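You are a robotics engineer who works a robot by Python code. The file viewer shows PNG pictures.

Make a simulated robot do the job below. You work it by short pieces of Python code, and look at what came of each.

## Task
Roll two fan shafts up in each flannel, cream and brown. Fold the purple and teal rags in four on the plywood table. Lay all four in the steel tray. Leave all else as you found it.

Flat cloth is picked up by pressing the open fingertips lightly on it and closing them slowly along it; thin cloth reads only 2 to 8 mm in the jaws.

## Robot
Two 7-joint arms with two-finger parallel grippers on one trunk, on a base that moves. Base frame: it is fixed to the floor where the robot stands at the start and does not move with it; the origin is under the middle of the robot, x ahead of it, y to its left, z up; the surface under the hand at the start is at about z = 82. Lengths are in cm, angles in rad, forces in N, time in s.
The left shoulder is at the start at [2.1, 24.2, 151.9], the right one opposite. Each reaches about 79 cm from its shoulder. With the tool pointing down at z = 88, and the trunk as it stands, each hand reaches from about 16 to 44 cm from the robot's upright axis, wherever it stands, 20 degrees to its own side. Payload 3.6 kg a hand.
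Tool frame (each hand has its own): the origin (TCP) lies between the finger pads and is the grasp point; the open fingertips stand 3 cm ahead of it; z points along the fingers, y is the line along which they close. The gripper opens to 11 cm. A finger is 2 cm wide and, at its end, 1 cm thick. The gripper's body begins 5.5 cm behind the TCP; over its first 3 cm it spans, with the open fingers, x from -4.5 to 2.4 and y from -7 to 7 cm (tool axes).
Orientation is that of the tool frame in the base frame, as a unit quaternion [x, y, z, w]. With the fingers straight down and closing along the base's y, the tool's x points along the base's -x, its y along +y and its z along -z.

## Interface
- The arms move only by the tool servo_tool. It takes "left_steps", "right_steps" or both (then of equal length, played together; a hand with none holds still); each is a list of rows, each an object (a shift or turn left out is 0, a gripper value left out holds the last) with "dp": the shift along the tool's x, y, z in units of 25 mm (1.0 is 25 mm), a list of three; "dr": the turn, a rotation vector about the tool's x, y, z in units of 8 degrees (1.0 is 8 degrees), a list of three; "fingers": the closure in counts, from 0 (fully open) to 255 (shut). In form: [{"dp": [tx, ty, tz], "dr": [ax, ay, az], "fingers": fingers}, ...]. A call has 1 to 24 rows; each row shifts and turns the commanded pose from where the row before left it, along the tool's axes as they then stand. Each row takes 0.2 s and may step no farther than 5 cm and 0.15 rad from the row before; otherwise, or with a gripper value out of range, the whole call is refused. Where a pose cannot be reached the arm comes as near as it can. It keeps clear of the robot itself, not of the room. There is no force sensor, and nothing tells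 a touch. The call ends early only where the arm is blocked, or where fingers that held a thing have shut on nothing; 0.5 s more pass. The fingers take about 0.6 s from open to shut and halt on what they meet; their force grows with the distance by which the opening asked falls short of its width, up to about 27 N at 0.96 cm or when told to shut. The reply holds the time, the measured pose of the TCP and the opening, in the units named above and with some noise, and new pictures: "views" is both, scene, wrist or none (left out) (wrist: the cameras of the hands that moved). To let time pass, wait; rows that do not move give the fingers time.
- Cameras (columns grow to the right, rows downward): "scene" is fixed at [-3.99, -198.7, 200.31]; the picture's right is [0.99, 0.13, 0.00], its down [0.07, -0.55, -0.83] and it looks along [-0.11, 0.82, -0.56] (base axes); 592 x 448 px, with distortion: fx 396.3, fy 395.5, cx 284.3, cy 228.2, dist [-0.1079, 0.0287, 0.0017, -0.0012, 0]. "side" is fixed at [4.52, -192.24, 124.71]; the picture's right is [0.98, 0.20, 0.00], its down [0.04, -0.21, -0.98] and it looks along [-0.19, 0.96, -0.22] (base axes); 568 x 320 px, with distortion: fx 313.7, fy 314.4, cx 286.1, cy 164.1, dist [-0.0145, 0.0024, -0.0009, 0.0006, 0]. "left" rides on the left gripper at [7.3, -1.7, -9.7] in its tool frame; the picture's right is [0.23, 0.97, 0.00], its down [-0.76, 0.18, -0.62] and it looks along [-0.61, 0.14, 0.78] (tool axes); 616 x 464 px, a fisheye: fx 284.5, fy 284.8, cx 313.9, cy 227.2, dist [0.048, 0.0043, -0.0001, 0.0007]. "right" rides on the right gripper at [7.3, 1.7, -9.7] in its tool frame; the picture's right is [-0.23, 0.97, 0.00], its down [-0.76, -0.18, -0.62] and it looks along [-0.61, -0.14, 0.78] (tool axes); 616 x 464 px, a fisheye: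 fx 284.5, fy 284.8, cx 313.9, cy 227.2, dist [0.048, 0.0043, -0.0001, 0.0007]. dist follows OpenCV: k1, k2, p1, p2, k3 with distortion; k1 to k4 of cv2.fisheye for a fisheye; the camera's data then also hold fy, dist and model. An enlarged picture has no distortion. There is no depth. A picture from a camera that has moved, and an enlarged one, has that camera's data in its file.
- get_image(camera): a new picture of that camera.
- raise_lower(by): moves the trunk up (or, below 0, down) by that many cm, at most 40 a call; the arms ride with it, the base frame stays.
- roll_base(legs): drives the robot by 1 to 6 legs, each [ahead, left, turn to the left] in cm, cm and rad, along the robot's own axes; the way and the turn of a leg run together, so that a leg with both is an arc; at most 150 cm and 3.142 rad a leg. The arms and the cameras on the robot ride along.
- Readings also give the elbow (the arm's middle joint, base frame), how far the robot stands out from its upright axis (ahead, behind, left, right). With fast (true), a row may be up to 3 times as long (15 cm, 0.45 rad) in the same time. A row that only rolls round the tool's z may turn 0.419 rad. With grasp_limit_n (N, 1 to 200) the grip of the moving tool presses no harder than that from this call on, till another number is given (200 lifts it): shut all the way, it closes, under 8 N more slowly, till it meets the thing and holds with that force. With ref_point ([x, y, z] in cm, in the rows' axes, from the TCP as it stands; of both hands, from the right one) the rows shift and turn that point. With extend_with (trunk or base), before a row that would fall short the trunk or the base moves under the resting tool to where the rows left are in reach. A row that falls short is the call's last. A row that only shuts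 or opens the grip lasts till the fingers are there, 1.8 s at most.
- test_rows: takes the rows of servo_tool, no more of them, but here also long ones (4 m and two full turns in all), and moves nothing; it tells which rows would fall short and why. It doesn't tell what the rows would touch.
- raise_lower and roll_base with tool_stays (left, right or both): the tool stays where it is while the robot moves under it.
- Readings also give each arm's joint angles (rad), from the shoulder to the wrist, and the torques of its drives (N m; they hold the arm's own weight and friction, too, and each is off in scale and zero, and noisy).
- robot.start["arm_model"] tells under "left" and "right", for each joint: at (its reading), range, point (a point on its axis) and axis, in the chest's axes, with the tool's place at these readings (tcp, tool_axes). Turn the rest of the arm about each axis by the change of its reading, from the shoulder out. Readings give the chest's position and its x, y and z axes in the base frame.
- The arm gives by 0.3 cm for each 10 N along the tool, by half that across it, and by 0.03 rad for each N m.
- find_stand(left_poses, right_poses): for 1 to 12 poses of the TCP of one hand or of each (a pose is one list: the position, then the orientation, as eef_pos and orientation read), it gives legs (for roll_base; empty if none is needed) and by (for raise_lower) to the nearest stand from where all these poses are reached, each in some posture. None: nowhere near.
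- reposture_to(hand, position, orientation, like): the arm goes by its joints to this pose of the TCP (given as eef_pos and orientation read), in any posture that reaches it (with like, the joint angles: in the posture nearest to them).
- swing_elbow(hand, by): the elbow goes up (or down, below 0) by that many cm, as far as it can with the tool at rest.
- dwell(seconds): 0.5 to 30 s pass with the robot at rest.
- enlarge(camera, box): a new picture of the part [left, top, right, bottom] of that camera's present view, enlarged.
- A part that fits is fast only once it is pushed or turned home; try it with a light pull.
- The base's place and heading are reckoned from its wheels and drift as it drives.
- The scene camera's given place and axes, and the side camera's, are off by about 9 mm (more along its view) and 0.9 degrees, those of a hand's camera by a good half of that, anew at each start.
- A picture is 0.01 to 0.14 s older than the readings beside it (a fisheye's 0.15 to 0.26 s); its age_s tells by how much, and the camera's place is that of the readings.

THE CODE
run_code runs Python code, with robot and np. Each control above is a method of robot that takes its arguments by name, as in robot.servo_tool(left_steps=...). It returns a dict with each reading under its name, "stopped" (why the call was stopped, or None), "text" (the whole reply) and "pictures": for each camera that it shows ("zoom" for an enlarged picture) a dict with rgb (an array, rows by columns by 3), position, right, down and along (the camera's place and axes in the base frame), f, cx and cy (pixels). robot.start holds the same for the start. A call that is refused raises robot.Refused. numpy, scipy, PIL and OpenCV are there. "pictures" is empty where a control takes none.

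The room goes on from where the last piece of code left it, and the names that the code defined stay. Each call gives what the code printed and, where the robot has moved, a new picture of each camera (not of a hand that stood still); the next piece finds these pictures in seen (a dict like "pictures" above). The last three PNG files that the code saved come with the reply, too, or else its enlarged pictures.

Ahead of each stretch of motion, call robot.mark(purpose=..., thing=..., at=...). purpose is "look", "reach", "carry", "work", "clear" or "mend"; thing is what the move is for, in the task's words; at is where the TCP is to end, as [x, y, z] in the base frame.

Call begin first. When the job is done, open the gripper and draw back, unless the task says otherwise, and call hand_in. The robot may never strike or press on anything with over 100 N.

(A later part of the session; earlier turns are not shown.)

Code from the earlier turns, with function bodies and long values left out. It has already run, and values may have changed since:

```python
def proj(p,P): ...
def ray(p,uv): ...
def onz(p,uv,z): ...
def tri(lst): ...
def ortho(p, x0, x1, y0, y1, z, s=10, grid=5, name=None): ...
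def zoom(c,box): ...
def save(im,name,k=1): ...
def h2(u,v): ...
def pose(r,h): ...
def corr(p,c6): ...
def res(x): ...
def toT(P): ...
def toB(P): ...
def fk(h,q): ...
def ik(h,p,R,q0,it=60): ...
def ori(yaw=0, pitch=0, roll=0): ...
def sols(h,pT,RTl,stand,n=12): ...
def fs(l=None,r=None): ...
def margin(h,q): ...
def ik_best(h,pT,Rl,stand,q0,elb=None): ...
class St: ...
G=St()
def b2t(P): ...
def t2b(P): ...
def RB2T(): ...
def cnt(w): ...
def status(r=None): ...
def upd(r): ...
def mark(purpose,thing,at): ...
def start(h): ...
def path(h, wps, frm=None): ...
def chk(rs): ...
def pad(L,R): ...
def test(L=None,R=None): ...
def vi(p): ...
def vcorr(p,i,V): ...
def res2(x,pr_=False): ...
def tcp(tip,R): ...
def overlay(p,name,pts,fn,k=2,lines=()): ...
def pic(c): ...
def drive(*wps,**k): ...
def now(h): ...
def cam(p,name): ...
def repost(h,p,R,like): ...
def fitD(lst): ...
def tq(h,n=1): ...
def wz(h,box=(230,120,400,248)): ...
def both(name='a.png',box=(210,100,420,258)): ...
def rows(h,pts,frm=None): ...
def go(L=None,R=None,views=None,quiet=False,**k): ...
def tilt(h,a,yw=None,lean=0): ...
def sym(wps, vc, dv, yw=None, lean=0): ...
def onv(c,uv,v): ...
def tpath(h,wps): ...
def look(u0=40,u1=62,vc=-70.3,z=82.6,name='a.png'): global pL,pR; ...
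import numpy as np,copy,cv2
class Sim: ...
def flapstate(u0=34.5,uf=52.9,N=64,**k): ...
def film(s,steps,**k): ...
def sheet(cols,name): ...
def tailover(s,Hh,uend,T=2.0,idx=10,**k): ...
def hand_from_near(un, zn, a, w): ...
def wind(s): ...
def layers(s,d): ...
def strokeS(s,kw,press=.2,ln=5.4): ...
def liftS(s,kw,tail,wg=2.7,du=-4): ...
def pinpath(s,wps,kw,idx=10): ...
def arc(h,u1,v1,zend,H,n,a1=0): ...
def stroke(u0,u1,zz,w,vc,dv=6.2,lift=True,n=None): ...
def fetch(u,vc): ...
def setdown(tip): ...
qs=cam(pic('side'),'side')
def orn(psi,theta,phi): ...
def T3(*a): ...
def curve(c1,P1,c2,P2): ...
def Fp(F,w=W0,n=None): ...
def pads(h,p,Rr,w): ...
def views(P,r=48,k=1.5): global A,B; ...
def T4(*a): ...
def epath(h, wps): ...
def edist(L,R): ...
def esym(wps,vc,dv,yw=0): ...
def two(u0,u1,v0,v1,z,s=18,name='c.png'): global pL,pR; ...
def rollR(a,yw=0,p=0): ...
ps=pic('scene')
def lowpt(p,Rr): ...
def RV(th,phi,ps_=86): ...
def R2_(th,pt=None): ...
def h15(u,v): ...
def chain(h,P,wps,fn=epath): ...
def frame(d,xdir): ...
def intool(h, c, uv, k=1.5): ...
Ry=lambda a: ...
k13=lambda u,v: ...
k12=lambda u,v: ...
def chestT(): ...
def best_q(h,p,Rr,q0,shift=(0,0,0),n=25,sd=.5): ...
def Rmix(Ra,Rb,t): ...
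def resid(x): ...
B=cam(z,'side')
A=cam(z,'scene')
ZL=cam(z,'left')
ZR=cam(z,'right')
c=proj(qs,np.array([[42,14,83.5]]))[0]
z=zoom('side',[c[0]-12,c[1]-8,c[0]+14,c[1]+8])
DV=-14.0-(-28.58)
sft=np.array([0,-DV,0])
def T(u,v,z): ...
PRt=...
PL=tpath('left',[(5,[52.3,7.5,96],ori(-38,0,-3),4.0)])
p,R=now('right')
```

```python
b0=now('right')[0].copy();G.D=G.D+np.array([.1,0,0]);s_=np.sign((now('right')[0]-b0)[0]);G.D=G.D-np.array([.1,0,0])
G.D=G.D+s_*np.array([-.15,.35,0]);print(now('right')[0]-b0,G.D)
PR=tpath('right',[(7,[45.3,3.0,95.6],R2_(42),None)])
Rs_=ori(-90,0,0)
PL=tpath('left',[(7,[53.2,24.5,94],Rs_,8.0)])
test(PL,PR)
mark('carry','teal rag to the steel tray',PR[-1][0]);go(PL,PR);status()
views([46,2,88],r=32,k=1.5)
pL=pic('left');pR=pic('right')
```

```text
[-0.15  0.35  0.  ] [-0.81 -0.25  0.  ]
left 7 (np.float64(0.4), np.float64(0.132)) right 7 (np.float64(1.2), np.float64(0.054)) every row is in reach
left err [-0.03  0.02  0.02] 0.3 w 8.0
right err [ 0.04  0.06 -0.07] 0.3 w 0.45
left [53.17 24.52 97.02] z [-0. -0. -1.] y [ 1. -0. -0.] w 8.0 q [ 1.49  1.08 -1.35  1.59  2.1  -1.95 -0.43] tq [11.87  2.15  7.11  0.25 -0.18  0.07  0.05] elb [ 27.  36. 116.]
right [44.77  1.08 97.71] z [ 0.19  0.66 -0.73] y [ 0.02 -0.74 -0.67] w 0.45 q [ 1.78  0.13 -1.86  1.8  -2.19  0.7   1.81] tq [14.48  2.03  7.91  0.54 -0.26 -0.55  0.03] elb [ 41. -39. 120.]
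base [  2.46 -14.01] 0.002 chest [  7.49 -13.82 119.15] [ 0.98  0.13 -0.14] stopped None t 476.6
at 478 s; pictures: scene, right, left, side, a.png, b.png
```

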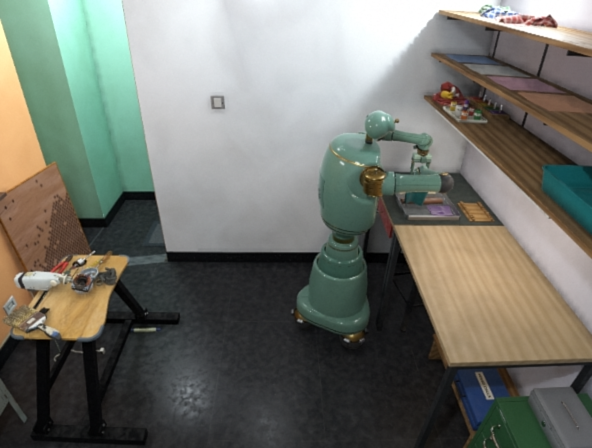

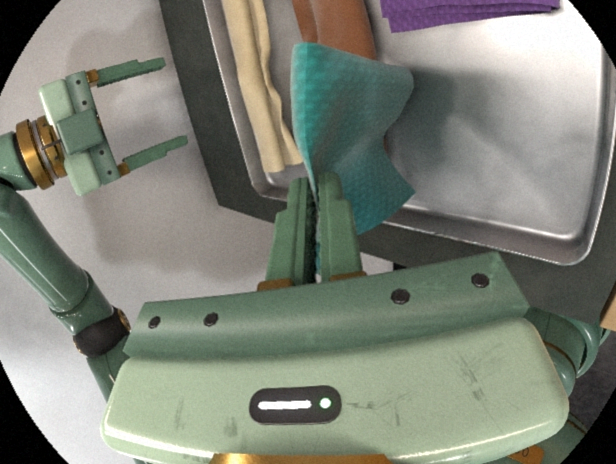

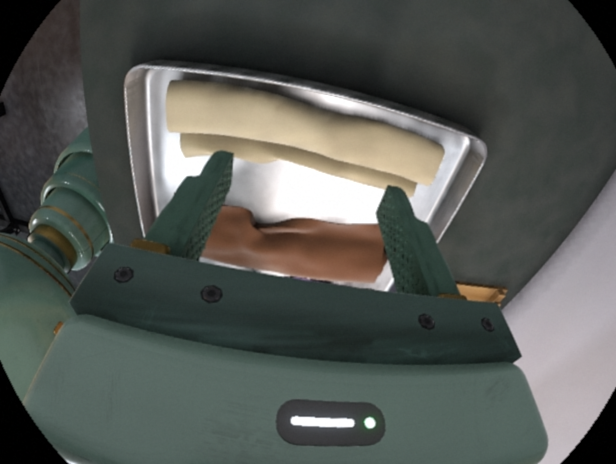

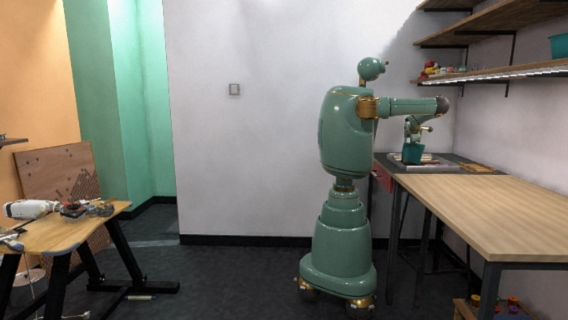

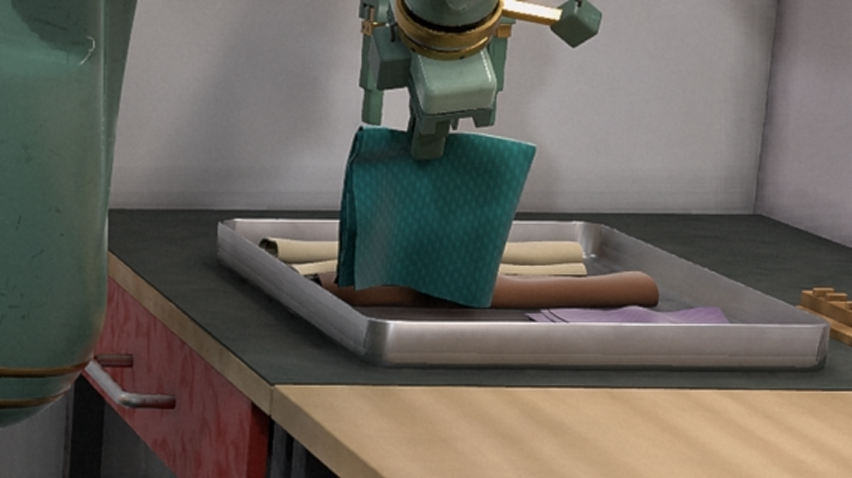

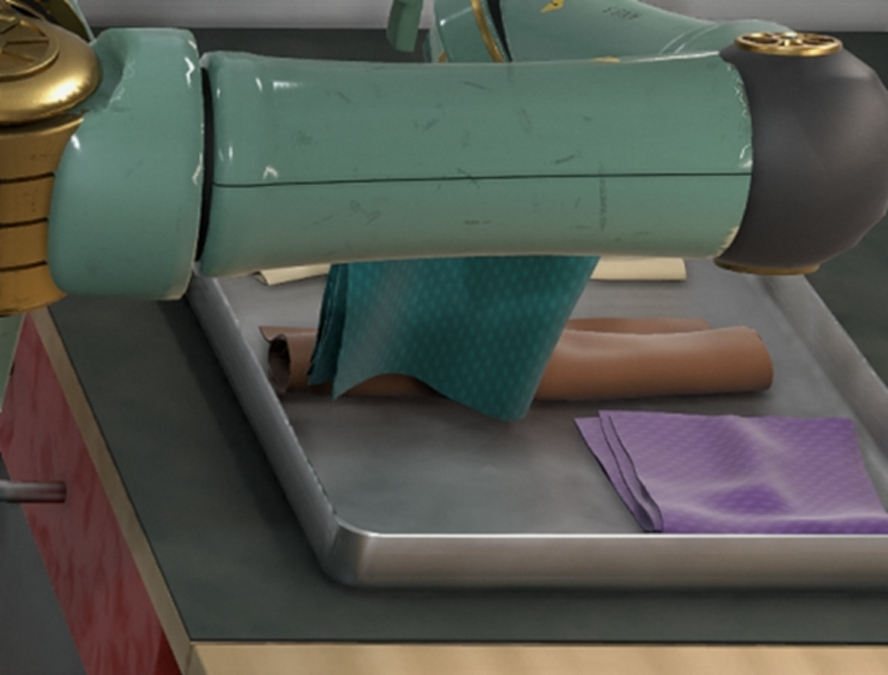

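```python
cr=cam(pR,'right')
print('far',tri([(B,h15(489,306)),(A,h15(522,418)),(cr,(412,84))]))
print('near',tri([(B,h15(354,290)),(A,h15(335,398)),(cr,(415,191))]))
print('near SS',tri([(B,h15(354,290)),(A,h15(335,398))]))
print('far SS',tri([(B,h15(489,306)),(A,h15(522,418))]))
print('mid',tri([(A,h15(395,373)),(cr,(384,138))]))
print('purple corner',onz(A,h15(574,417),82.3),onz(cr,(388,31),82.3))
z=zoom('right',[250,10,480,260]);ZR=cam(z,'right');save(z,'c.png',1.5)
```

```text
far (array([50.54,  2.04, 83.76]), [0.43, 0.31, 0.64])
near (array([41.11,  2.49, 84.62]), [0.14, 0.16, 0.05])
near SS (array([41.38,  3.25, 84.34]), [0.08, 0.08])
far SS (array([51.27,  3.05, 83.26]), [0.03, 0.03])
mid (array([45.36,  5.48, 84.32]), [0.27, 0.27])
purple corner [[54.66  4.8  82.3 ]] [[54.65  4.54 82.3 ]]
at 478 s; pictures: c.png
```

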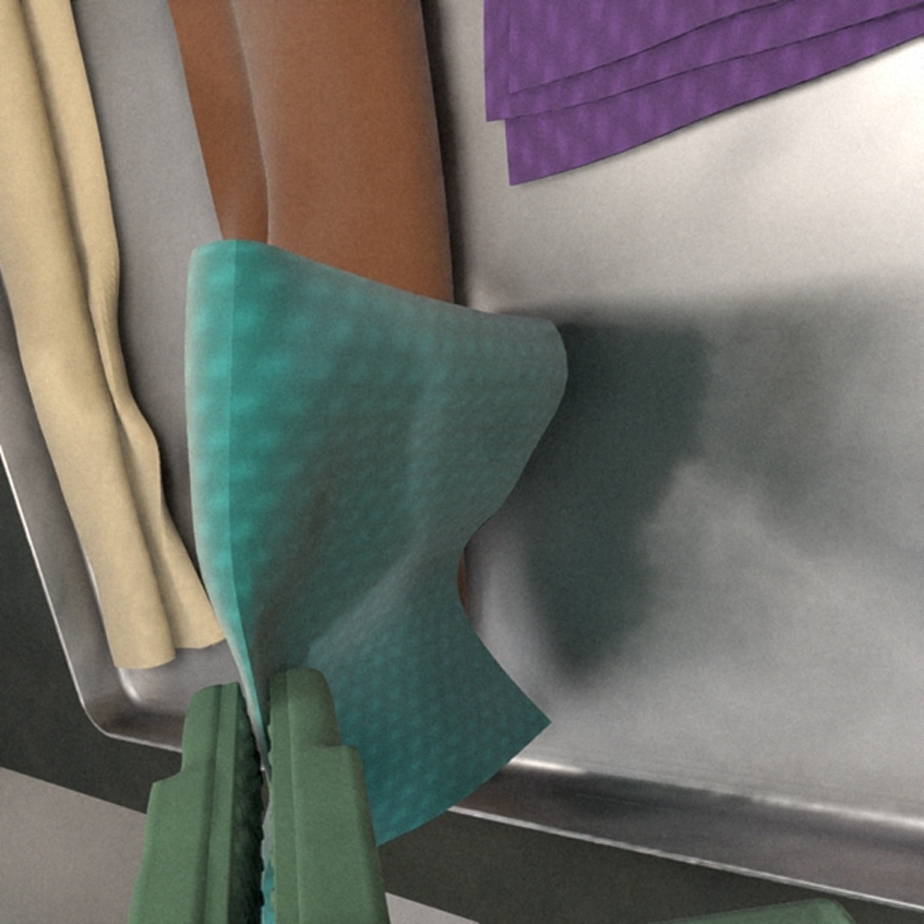

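```python
PR=tpath('right',[(2,[45.4,5.0,97.5],R2_(45),None),(3,[45.5,10.3,97.3],R2_(48),None),(2,[45.5,9.6,95.7],R2_(50),None),(2,[45.5,7.0,94.2],R2_(52),None),(4,[45.5,1.5,91.3],R2_(54),None)])
test(None,PR)
mark('carry','teal rag to the steel tray',PR[-1][0]);go(None,PR)
views([46,2,86],r=30,k=1.5)
```

```text
right 13 (np.float64(2.24), np.float64(0.026)) every row is in reach
right err [ 0.02  0.02 -0.03] 0.4 w 0.45
at 482 s; pictures: scene, right, side, a.png, b.png
```

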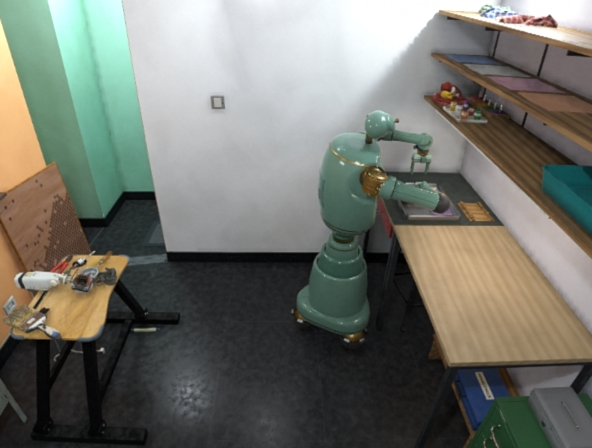

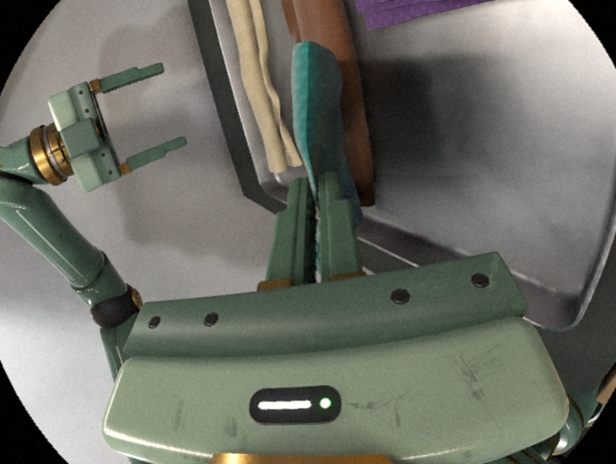

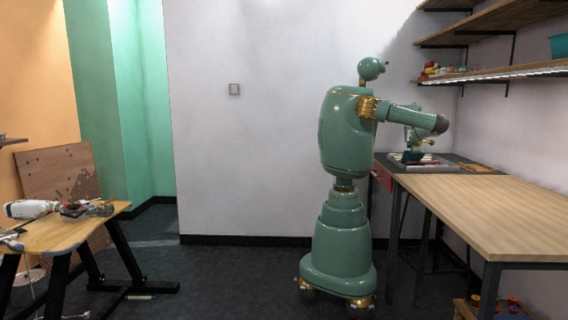

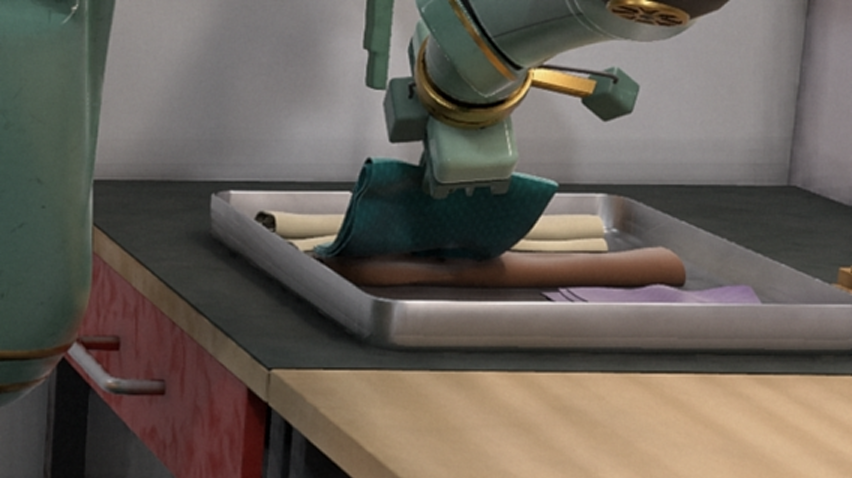

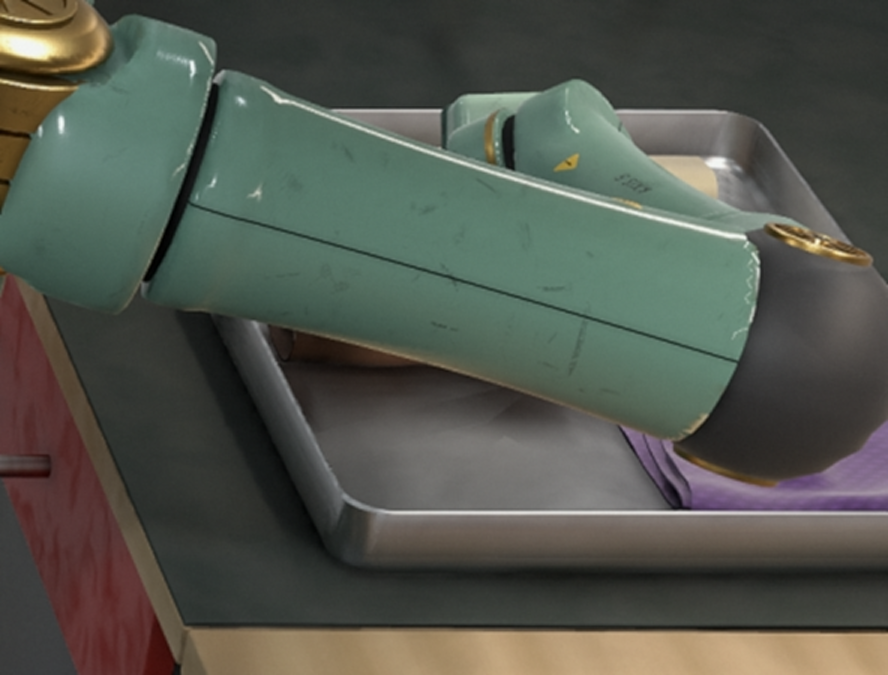

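```python
PR=tpath('right',[(3,[45.7,-2.5,88.6],R2_(52),None),(3,[45.8,-5.6,85.7],R2_(46),None),(3,[45.8,-7.2,83.8],R2_(40),None)])
test(None,PR);print([lowpt(p,R) for p,R,w in PR[-4:]])
mark('carry','teal rag to the steel tray',PR[-1][0]);go(None,PR);status()
views([46,-2,85],r=26,k=1.5)
two(34,72,-14,30,82.5,s=20)
```

```text
right 9 (np.float64(1.65), np.float64(0.035)) every row is in reach
[array([ 39.9, -15.9,  85.8]), array([ 39.9, -16.6,  85.4]), array([ 39.9, -17.1,  85.1]), array([ 39.9, -17.5,  85. ])]
right err [ 0.   -0.05  0.01] 0.3 w 0.45
left [53.16 24.51 97.02] z [-0. -0. -1.] y [ 1. -0. -0.] w 8.0 q [ 1.49  1.08 -1.35  1.6   2.11 -1.96 -0.43] tq [11.98  1.62  7.16 -0.21 -0.04 -0.01  0.02] elb [ 27.  36. 116.]
right [45.23 -9.15 86.06] z [ 0.19  0.63 -0.75] y [ 0.02 -0.77 -0.64] w 0.45 q [ 1.59  0.37 -2.03  1.86 -2.43  0.55  1.82] tq [13.5   1.65  6.38  2.01 -0.18 -0.17 -0.01] elb [ 39. -47. 114.]
base [  2.46 -14.01] 0.002 chest [  7.53 -13.85 119.02] [ 0.98  0.13 -0.14] stopped None t 483.8
at 484 s; pictures: scene, right, side, a.png, b.png, c.png
```

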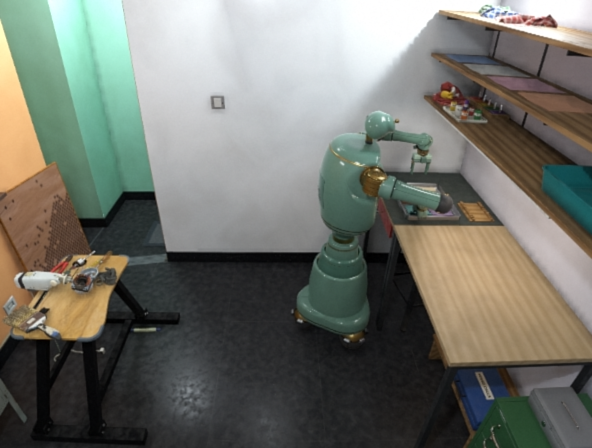

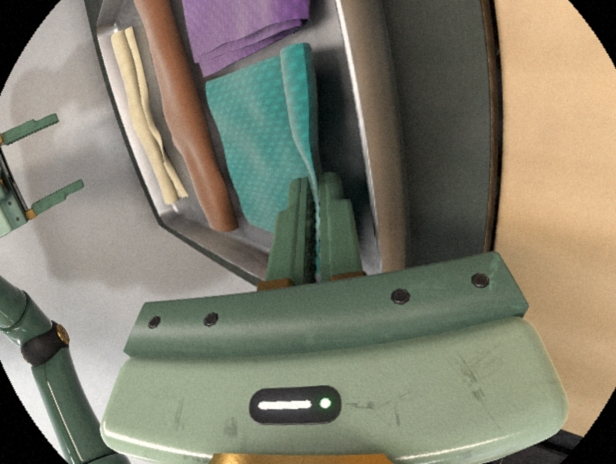

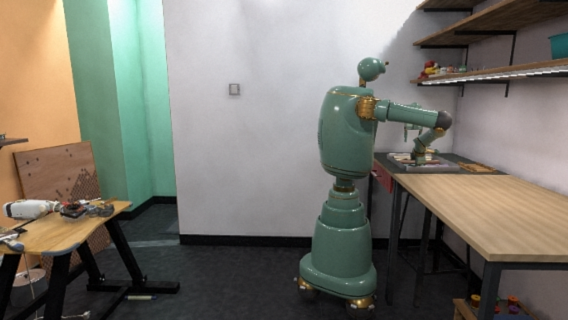

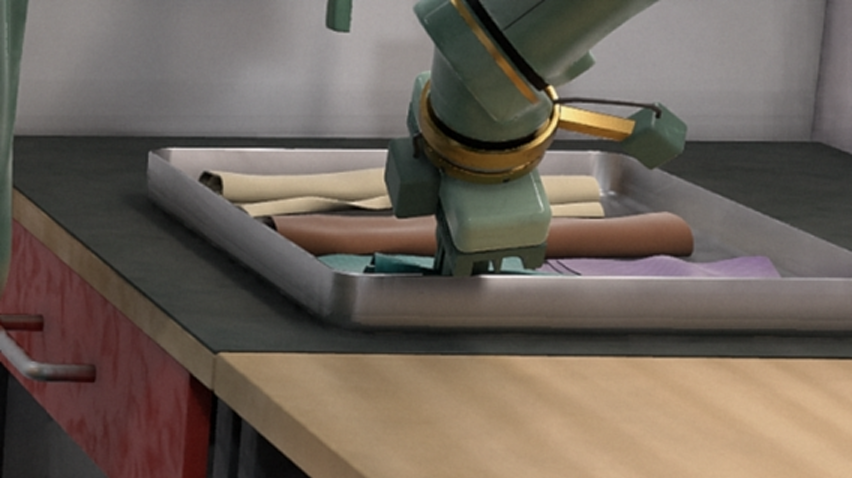

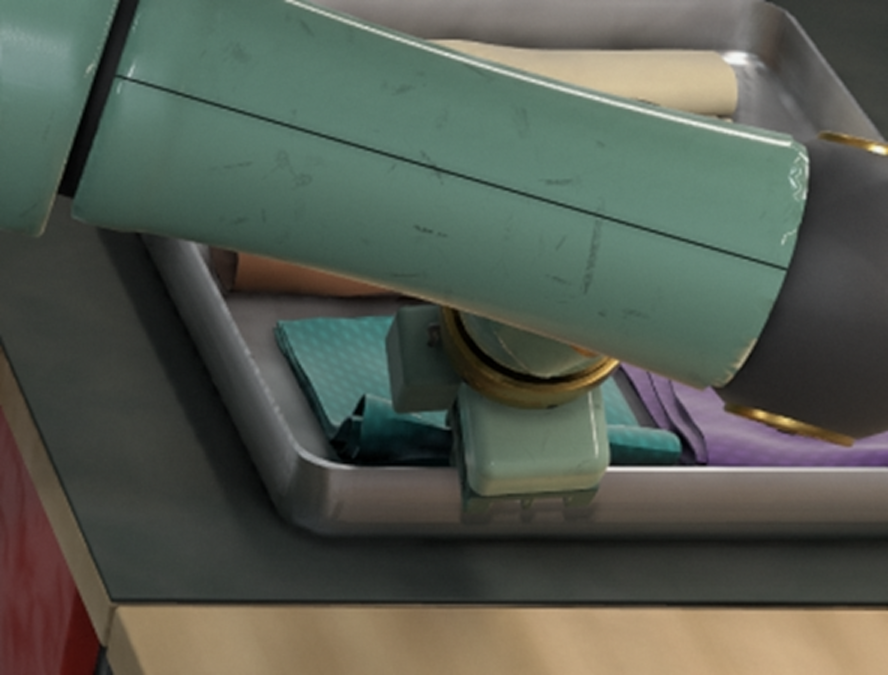

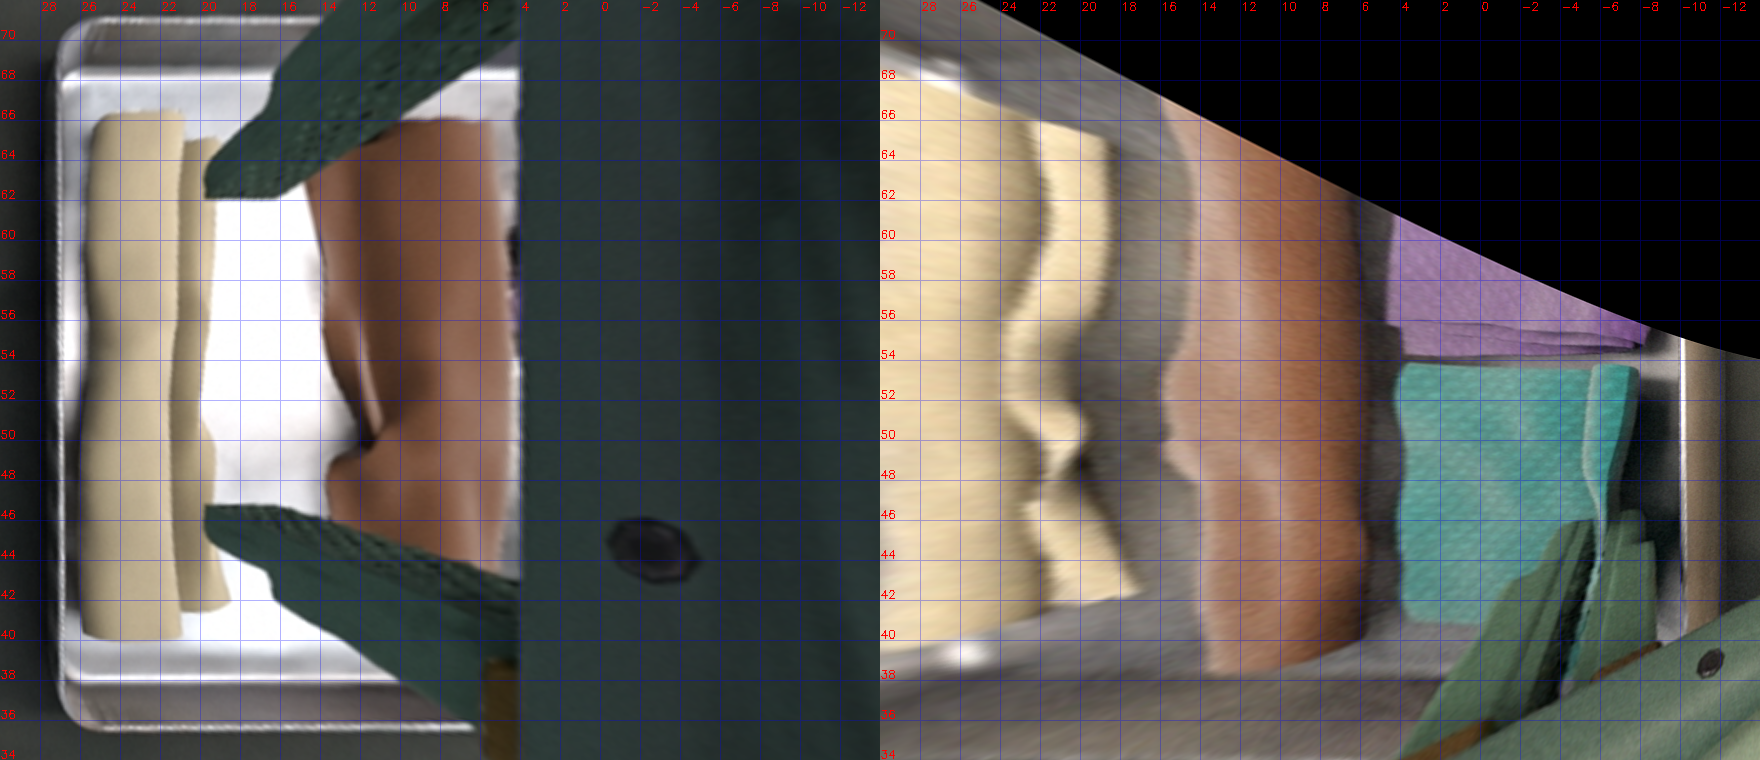

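```python
p,R=start('right');t0=p+R.apply([0,0,3])
PR=tpath('right',[(2,t0+R.apply([0,-.4,0]),R,1.3),(1,t0+R.apply([0,-.4,0]),R,None),(3,t0+R.apply([0,-1.2,-2.8]),R,None),(5,[44.5,-12.5,95],R2_(32),6.0)])
test(None,PR)
mark('clear','teal rag',PR[-1][0]);go(None,PR)
views([48,0,84],r=26,k=1.5)
two(34,72,-14,30,82.5,s=20)
```

```text
right 11 (np.float64(2.38), np.float64(0.028)) every row is in reach
right err [-0.04 -0.02 -0.02] 0.3 w 5.98
at 487 s; pictures: scene, right, side, a.png, b.png, c.png
```

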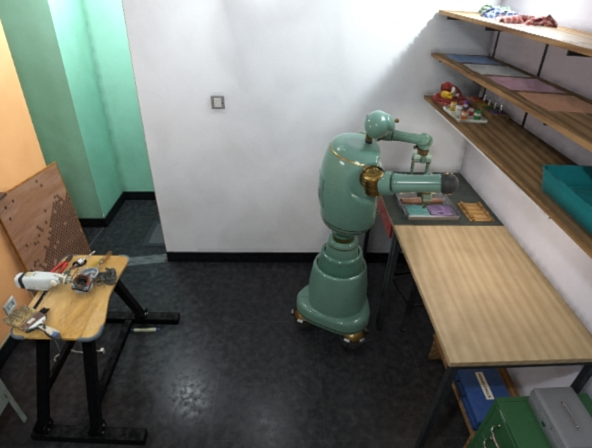

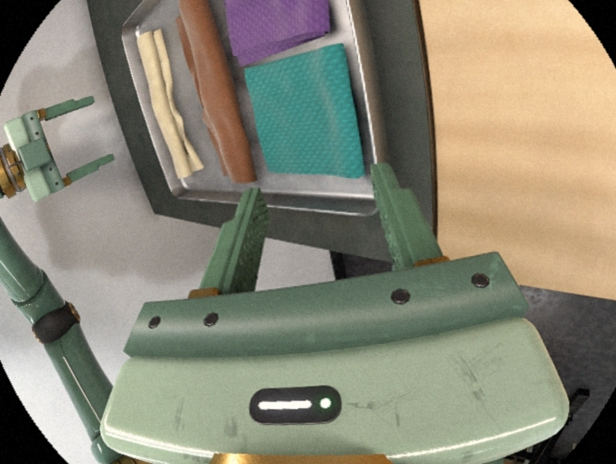

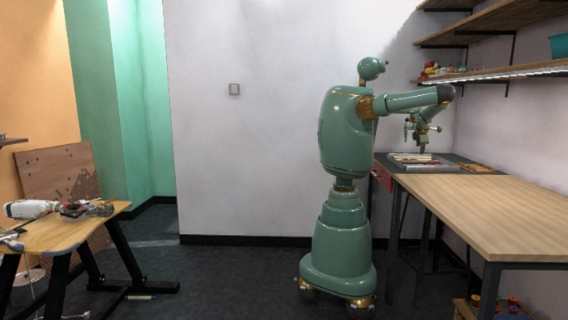

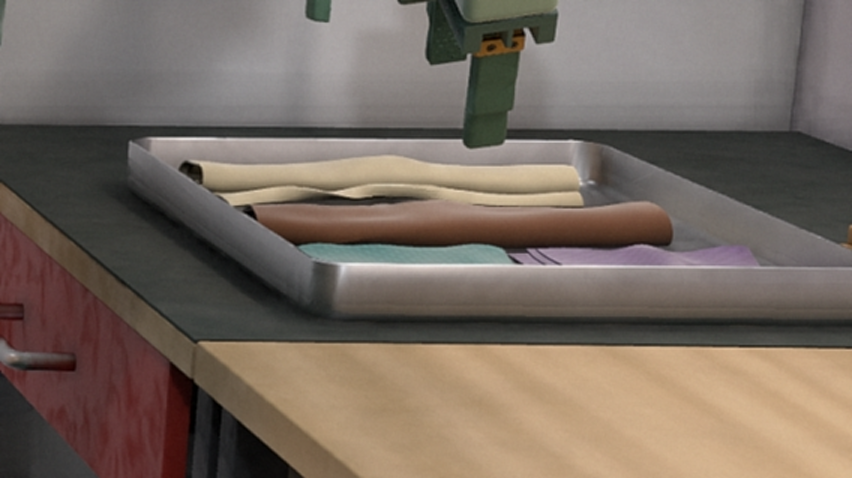

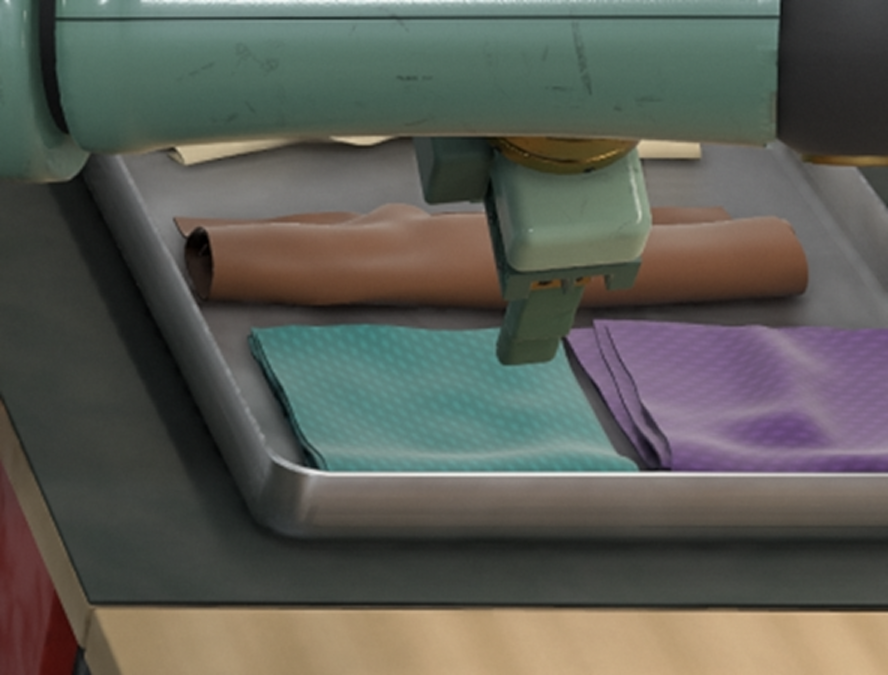

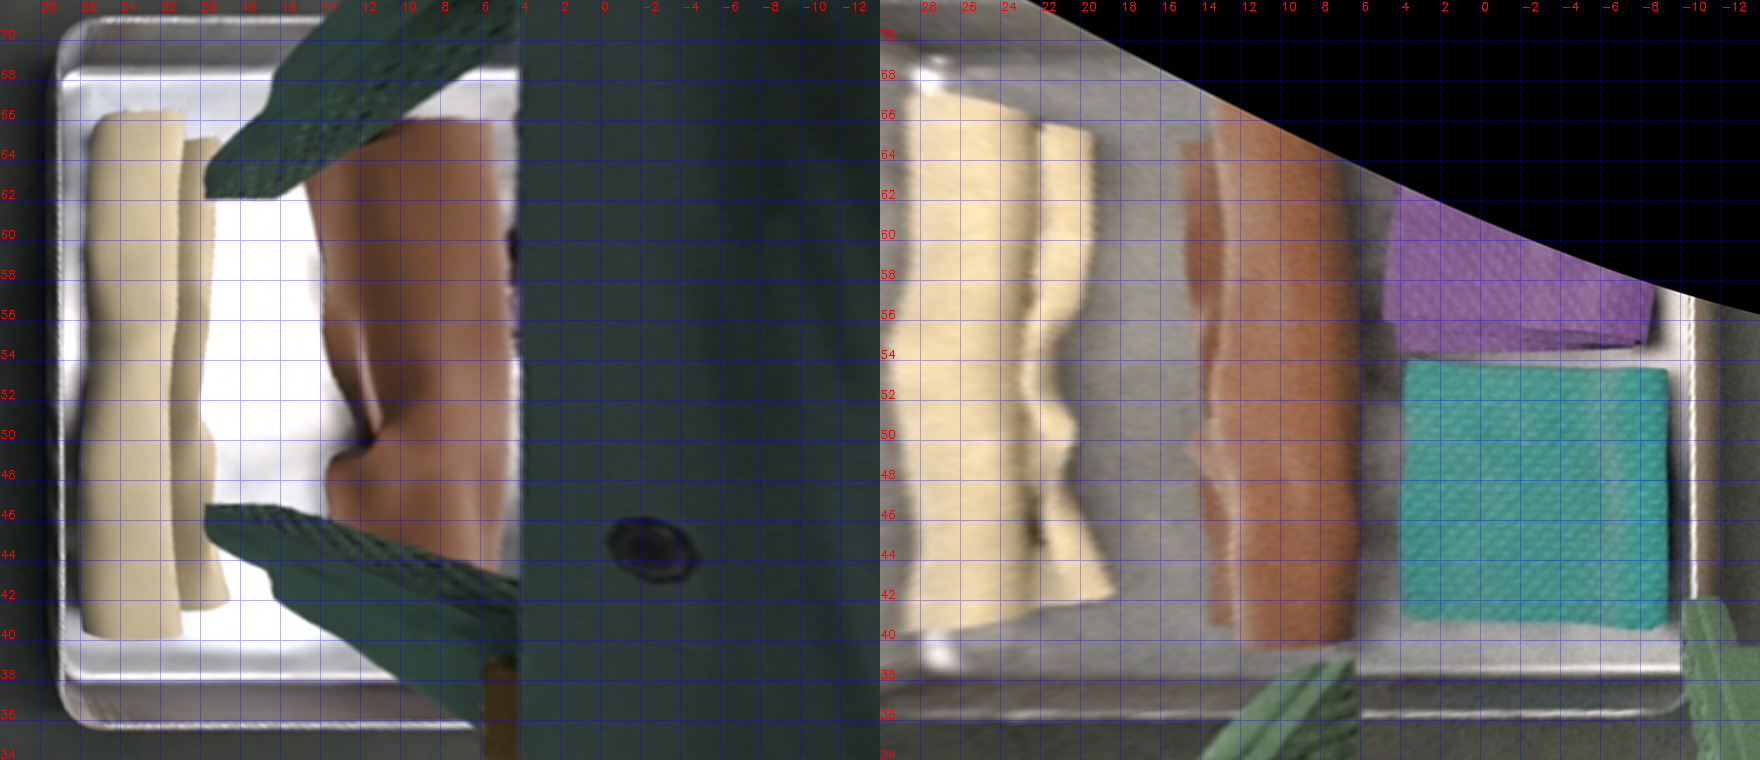

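```python
z=zoom('left',[130,50,480,290]);ZL=cam(z,'left');save(z,'a.png',2)
z=zoom('right',[120,10,280,200]);ZR=cam(z,'right');save(z,'b.png',1.5)
c=proj(cam(ps,'scene'),np.array([[43,12,83.2]]))[0];z=zoom('scene',[c[0]-10,c[1]-8,c[0]+10,c[1]+8]);ZS=cam(z,'scene');save(z,'c.png',1.5)
print(ZL['position'],ZR['position'])
```

```text
[ 51.94  31.72 106.69] [ 49.86 -21.81 106.53]
at 487 s; pictures: a.png, b.png, c.png
```

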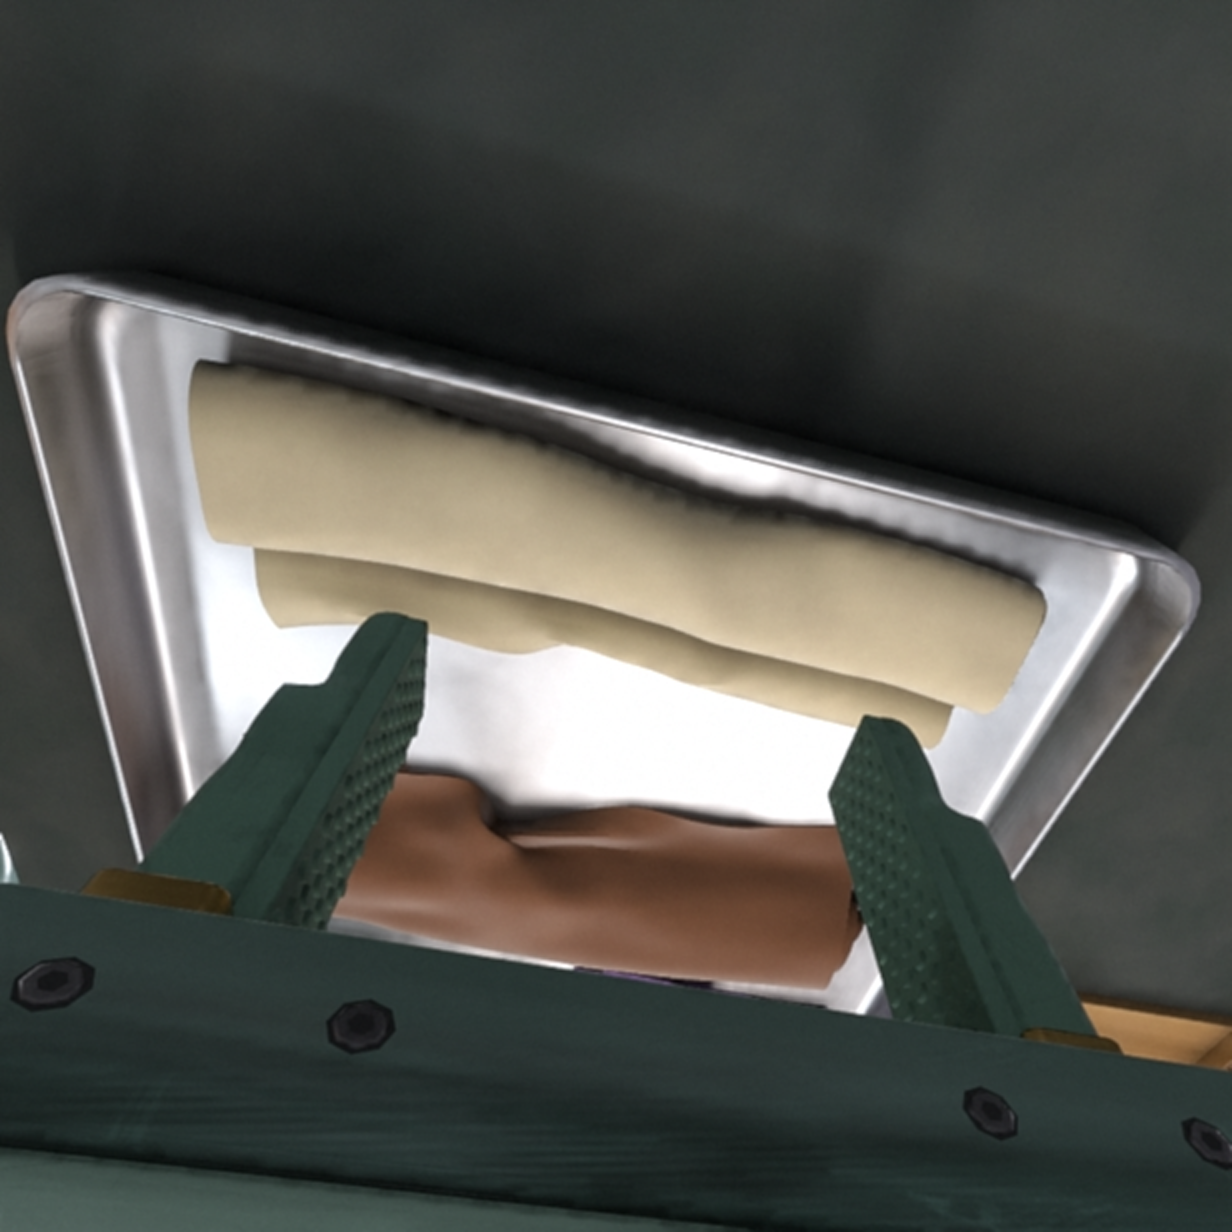

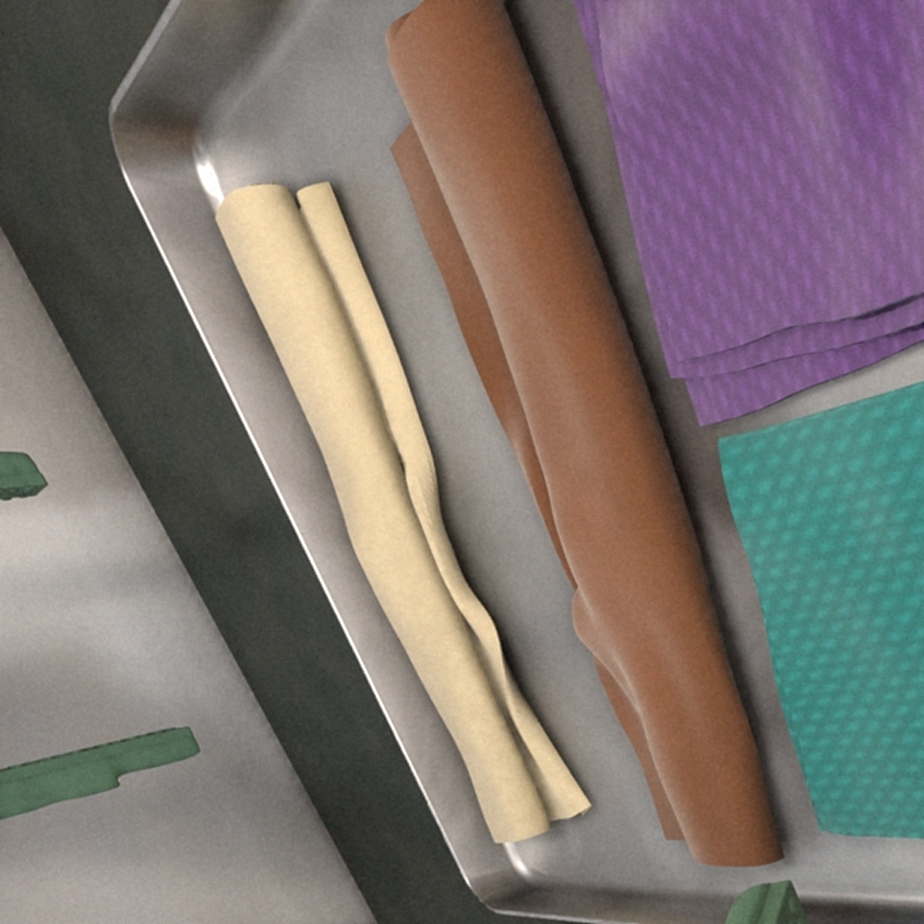

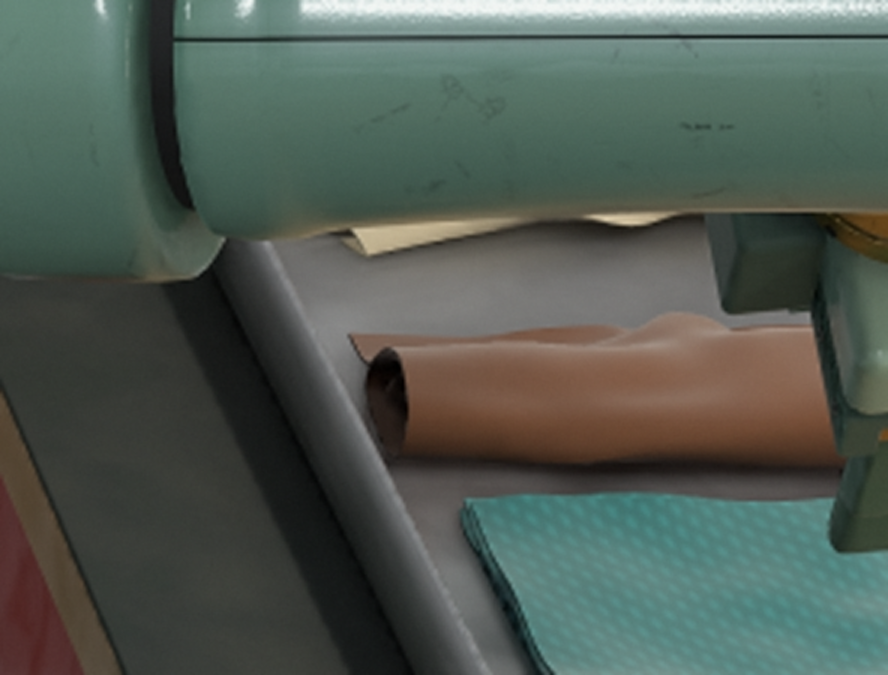

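```python
Rs_=ori(-90,0,0)
PL=tpath('left',[(4,[53.2,25.1,85.8],Rs_,None),(2,[53.2,24.9,83.72],Rs_,None),(6,[53.2,19.1,83.72],Rs_,None),(3,[53.2,17.0,87.2],Rs_,None)])
test(PL)
mark('work','roll the cream flannel onto its seam',PL[-1][0]);go(PL);status()
views([50,14,84],r=26,k=1.5)
two(34,72,-14,30,83,s=20)
```

```text
left 15 (np.float64(2.58), np.float64(0.0)) every row is in reach
left err [0.   0.06 0.04] 0.1 w 8.0
left [53.2  17.06 90.24] z [ 0.  0. -1.] y [ 1. -0.  0.] w 8.0 q [ 1.36  0.93 -1.37  1.63  1.92 -1.8  -0.32] tq [12.29  1.74  7.08  0.14  0.03 -0.02  0.01] elb [ 29.  34. 112.]
right [ 43.86 -14.07  97.49] z [ 0.19  0.52 -0.83] y [ 0.02 -0.85 -0.53] w 5.98 q [ 1.99  0.48 -2.06  2.13 -2.07  0.71  1.66] tq [13.32  1.7   6.45 -0.03 -0.2  -0.3   0.01] elb [ 37. -50. 126.]
base [  2.46 -14.01] 0.002 chest [  7.45 -13.87 119.26] [ 0.98  0.13 -0.14] stopped None t 490.2
at 490 s; pictures: scene, left, side, a.png, b.png, c.png
```

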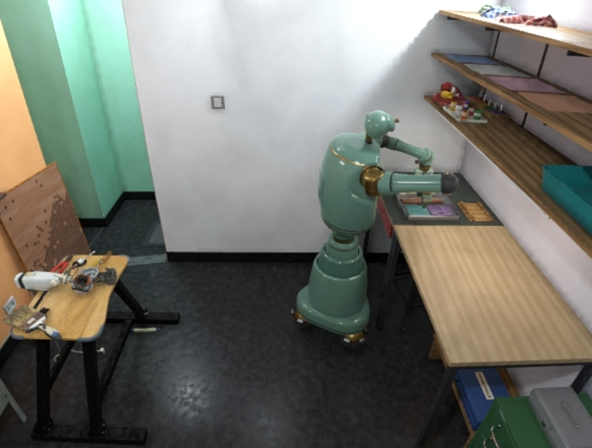

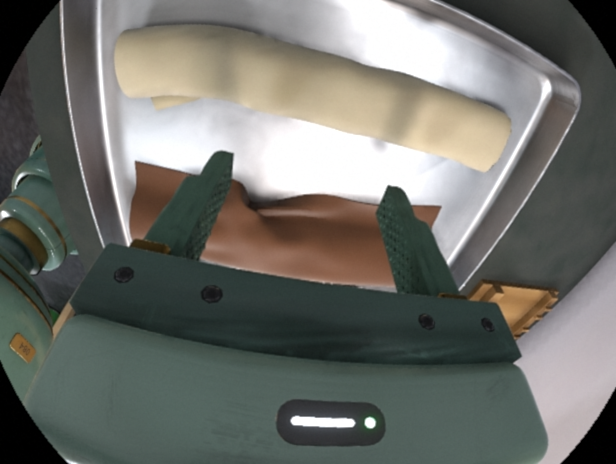

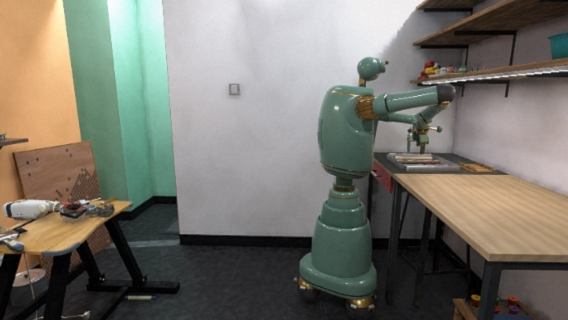

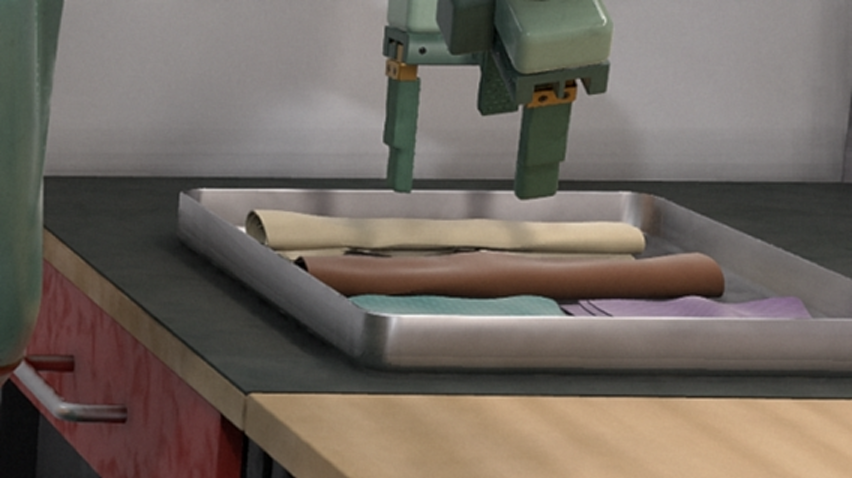

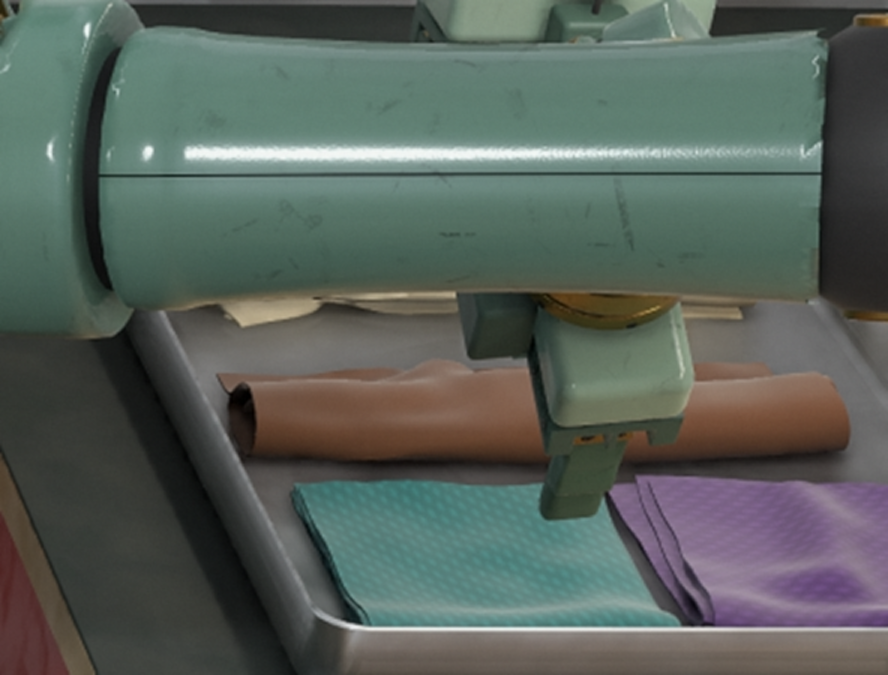

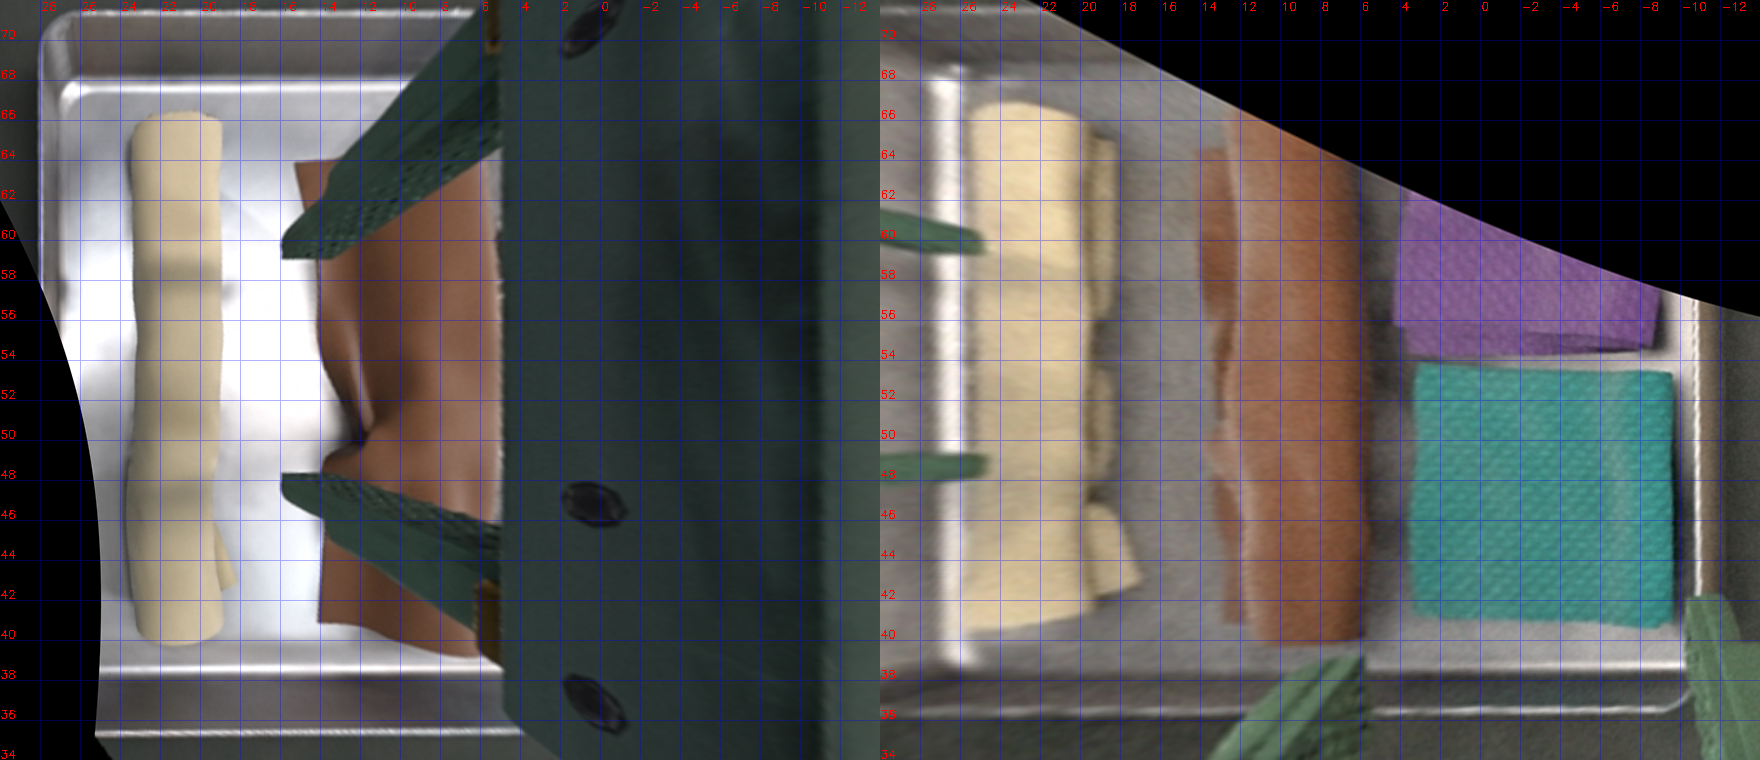

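```python
PL=tpath('left',[(3,[53.4,10.8,86.0],Rs_,None),(2,[53.4,10.1,83.75],Rs_,None),(5,[53.4,5.5,83.75],Rs_,None),(3,[53.4,5.2,88.5],Rs_,None)])
test(PL)
mark('work','roll the brown flannel tight',PL[-1][0]);go(PL);status()
views([50,8,84],r=26,k=1.5)
two(34,72,-14,30,83,s=20)
```

```text
left 13 (np.float64(2.86), np.float64(0.0)) every row is in reach
left err [-0.05  0.04  0.01] 0.2 w 8.0
left [53.35  5.24 91.51] z [-0. -0. -1.] y [ 1. -0. -0.] w 8.0 q [ 1.45  0.69 -1.46  1.66  1.95 -1.85 -0.02] tq [13.99  0.01  7.25  0.33  0.07 -0.1  -0.01] elb [ 35.  28. 112.]
right [ 43.86 -14.09  97.48] z [ 0.19  0.52 -0.83] y [ 0.02 -0.85 -0.53] w 5.98 q [ 1.99  0.48 -2.06  2.13 -2.07  0.71  1.66] tq [13.65  1.68  6.52  0.07 -0.15 -0.32  0.  ] elb [ 37. -50. 126.]
base [  2.46 -14.01] 0.002 chest [  7.47 -13.88 119.2 ] [ 0.98  0.13 -0.14] stopped None t 493.3
at 493 s; pictures: scene, left, side, a.png, b.png, c.png
```

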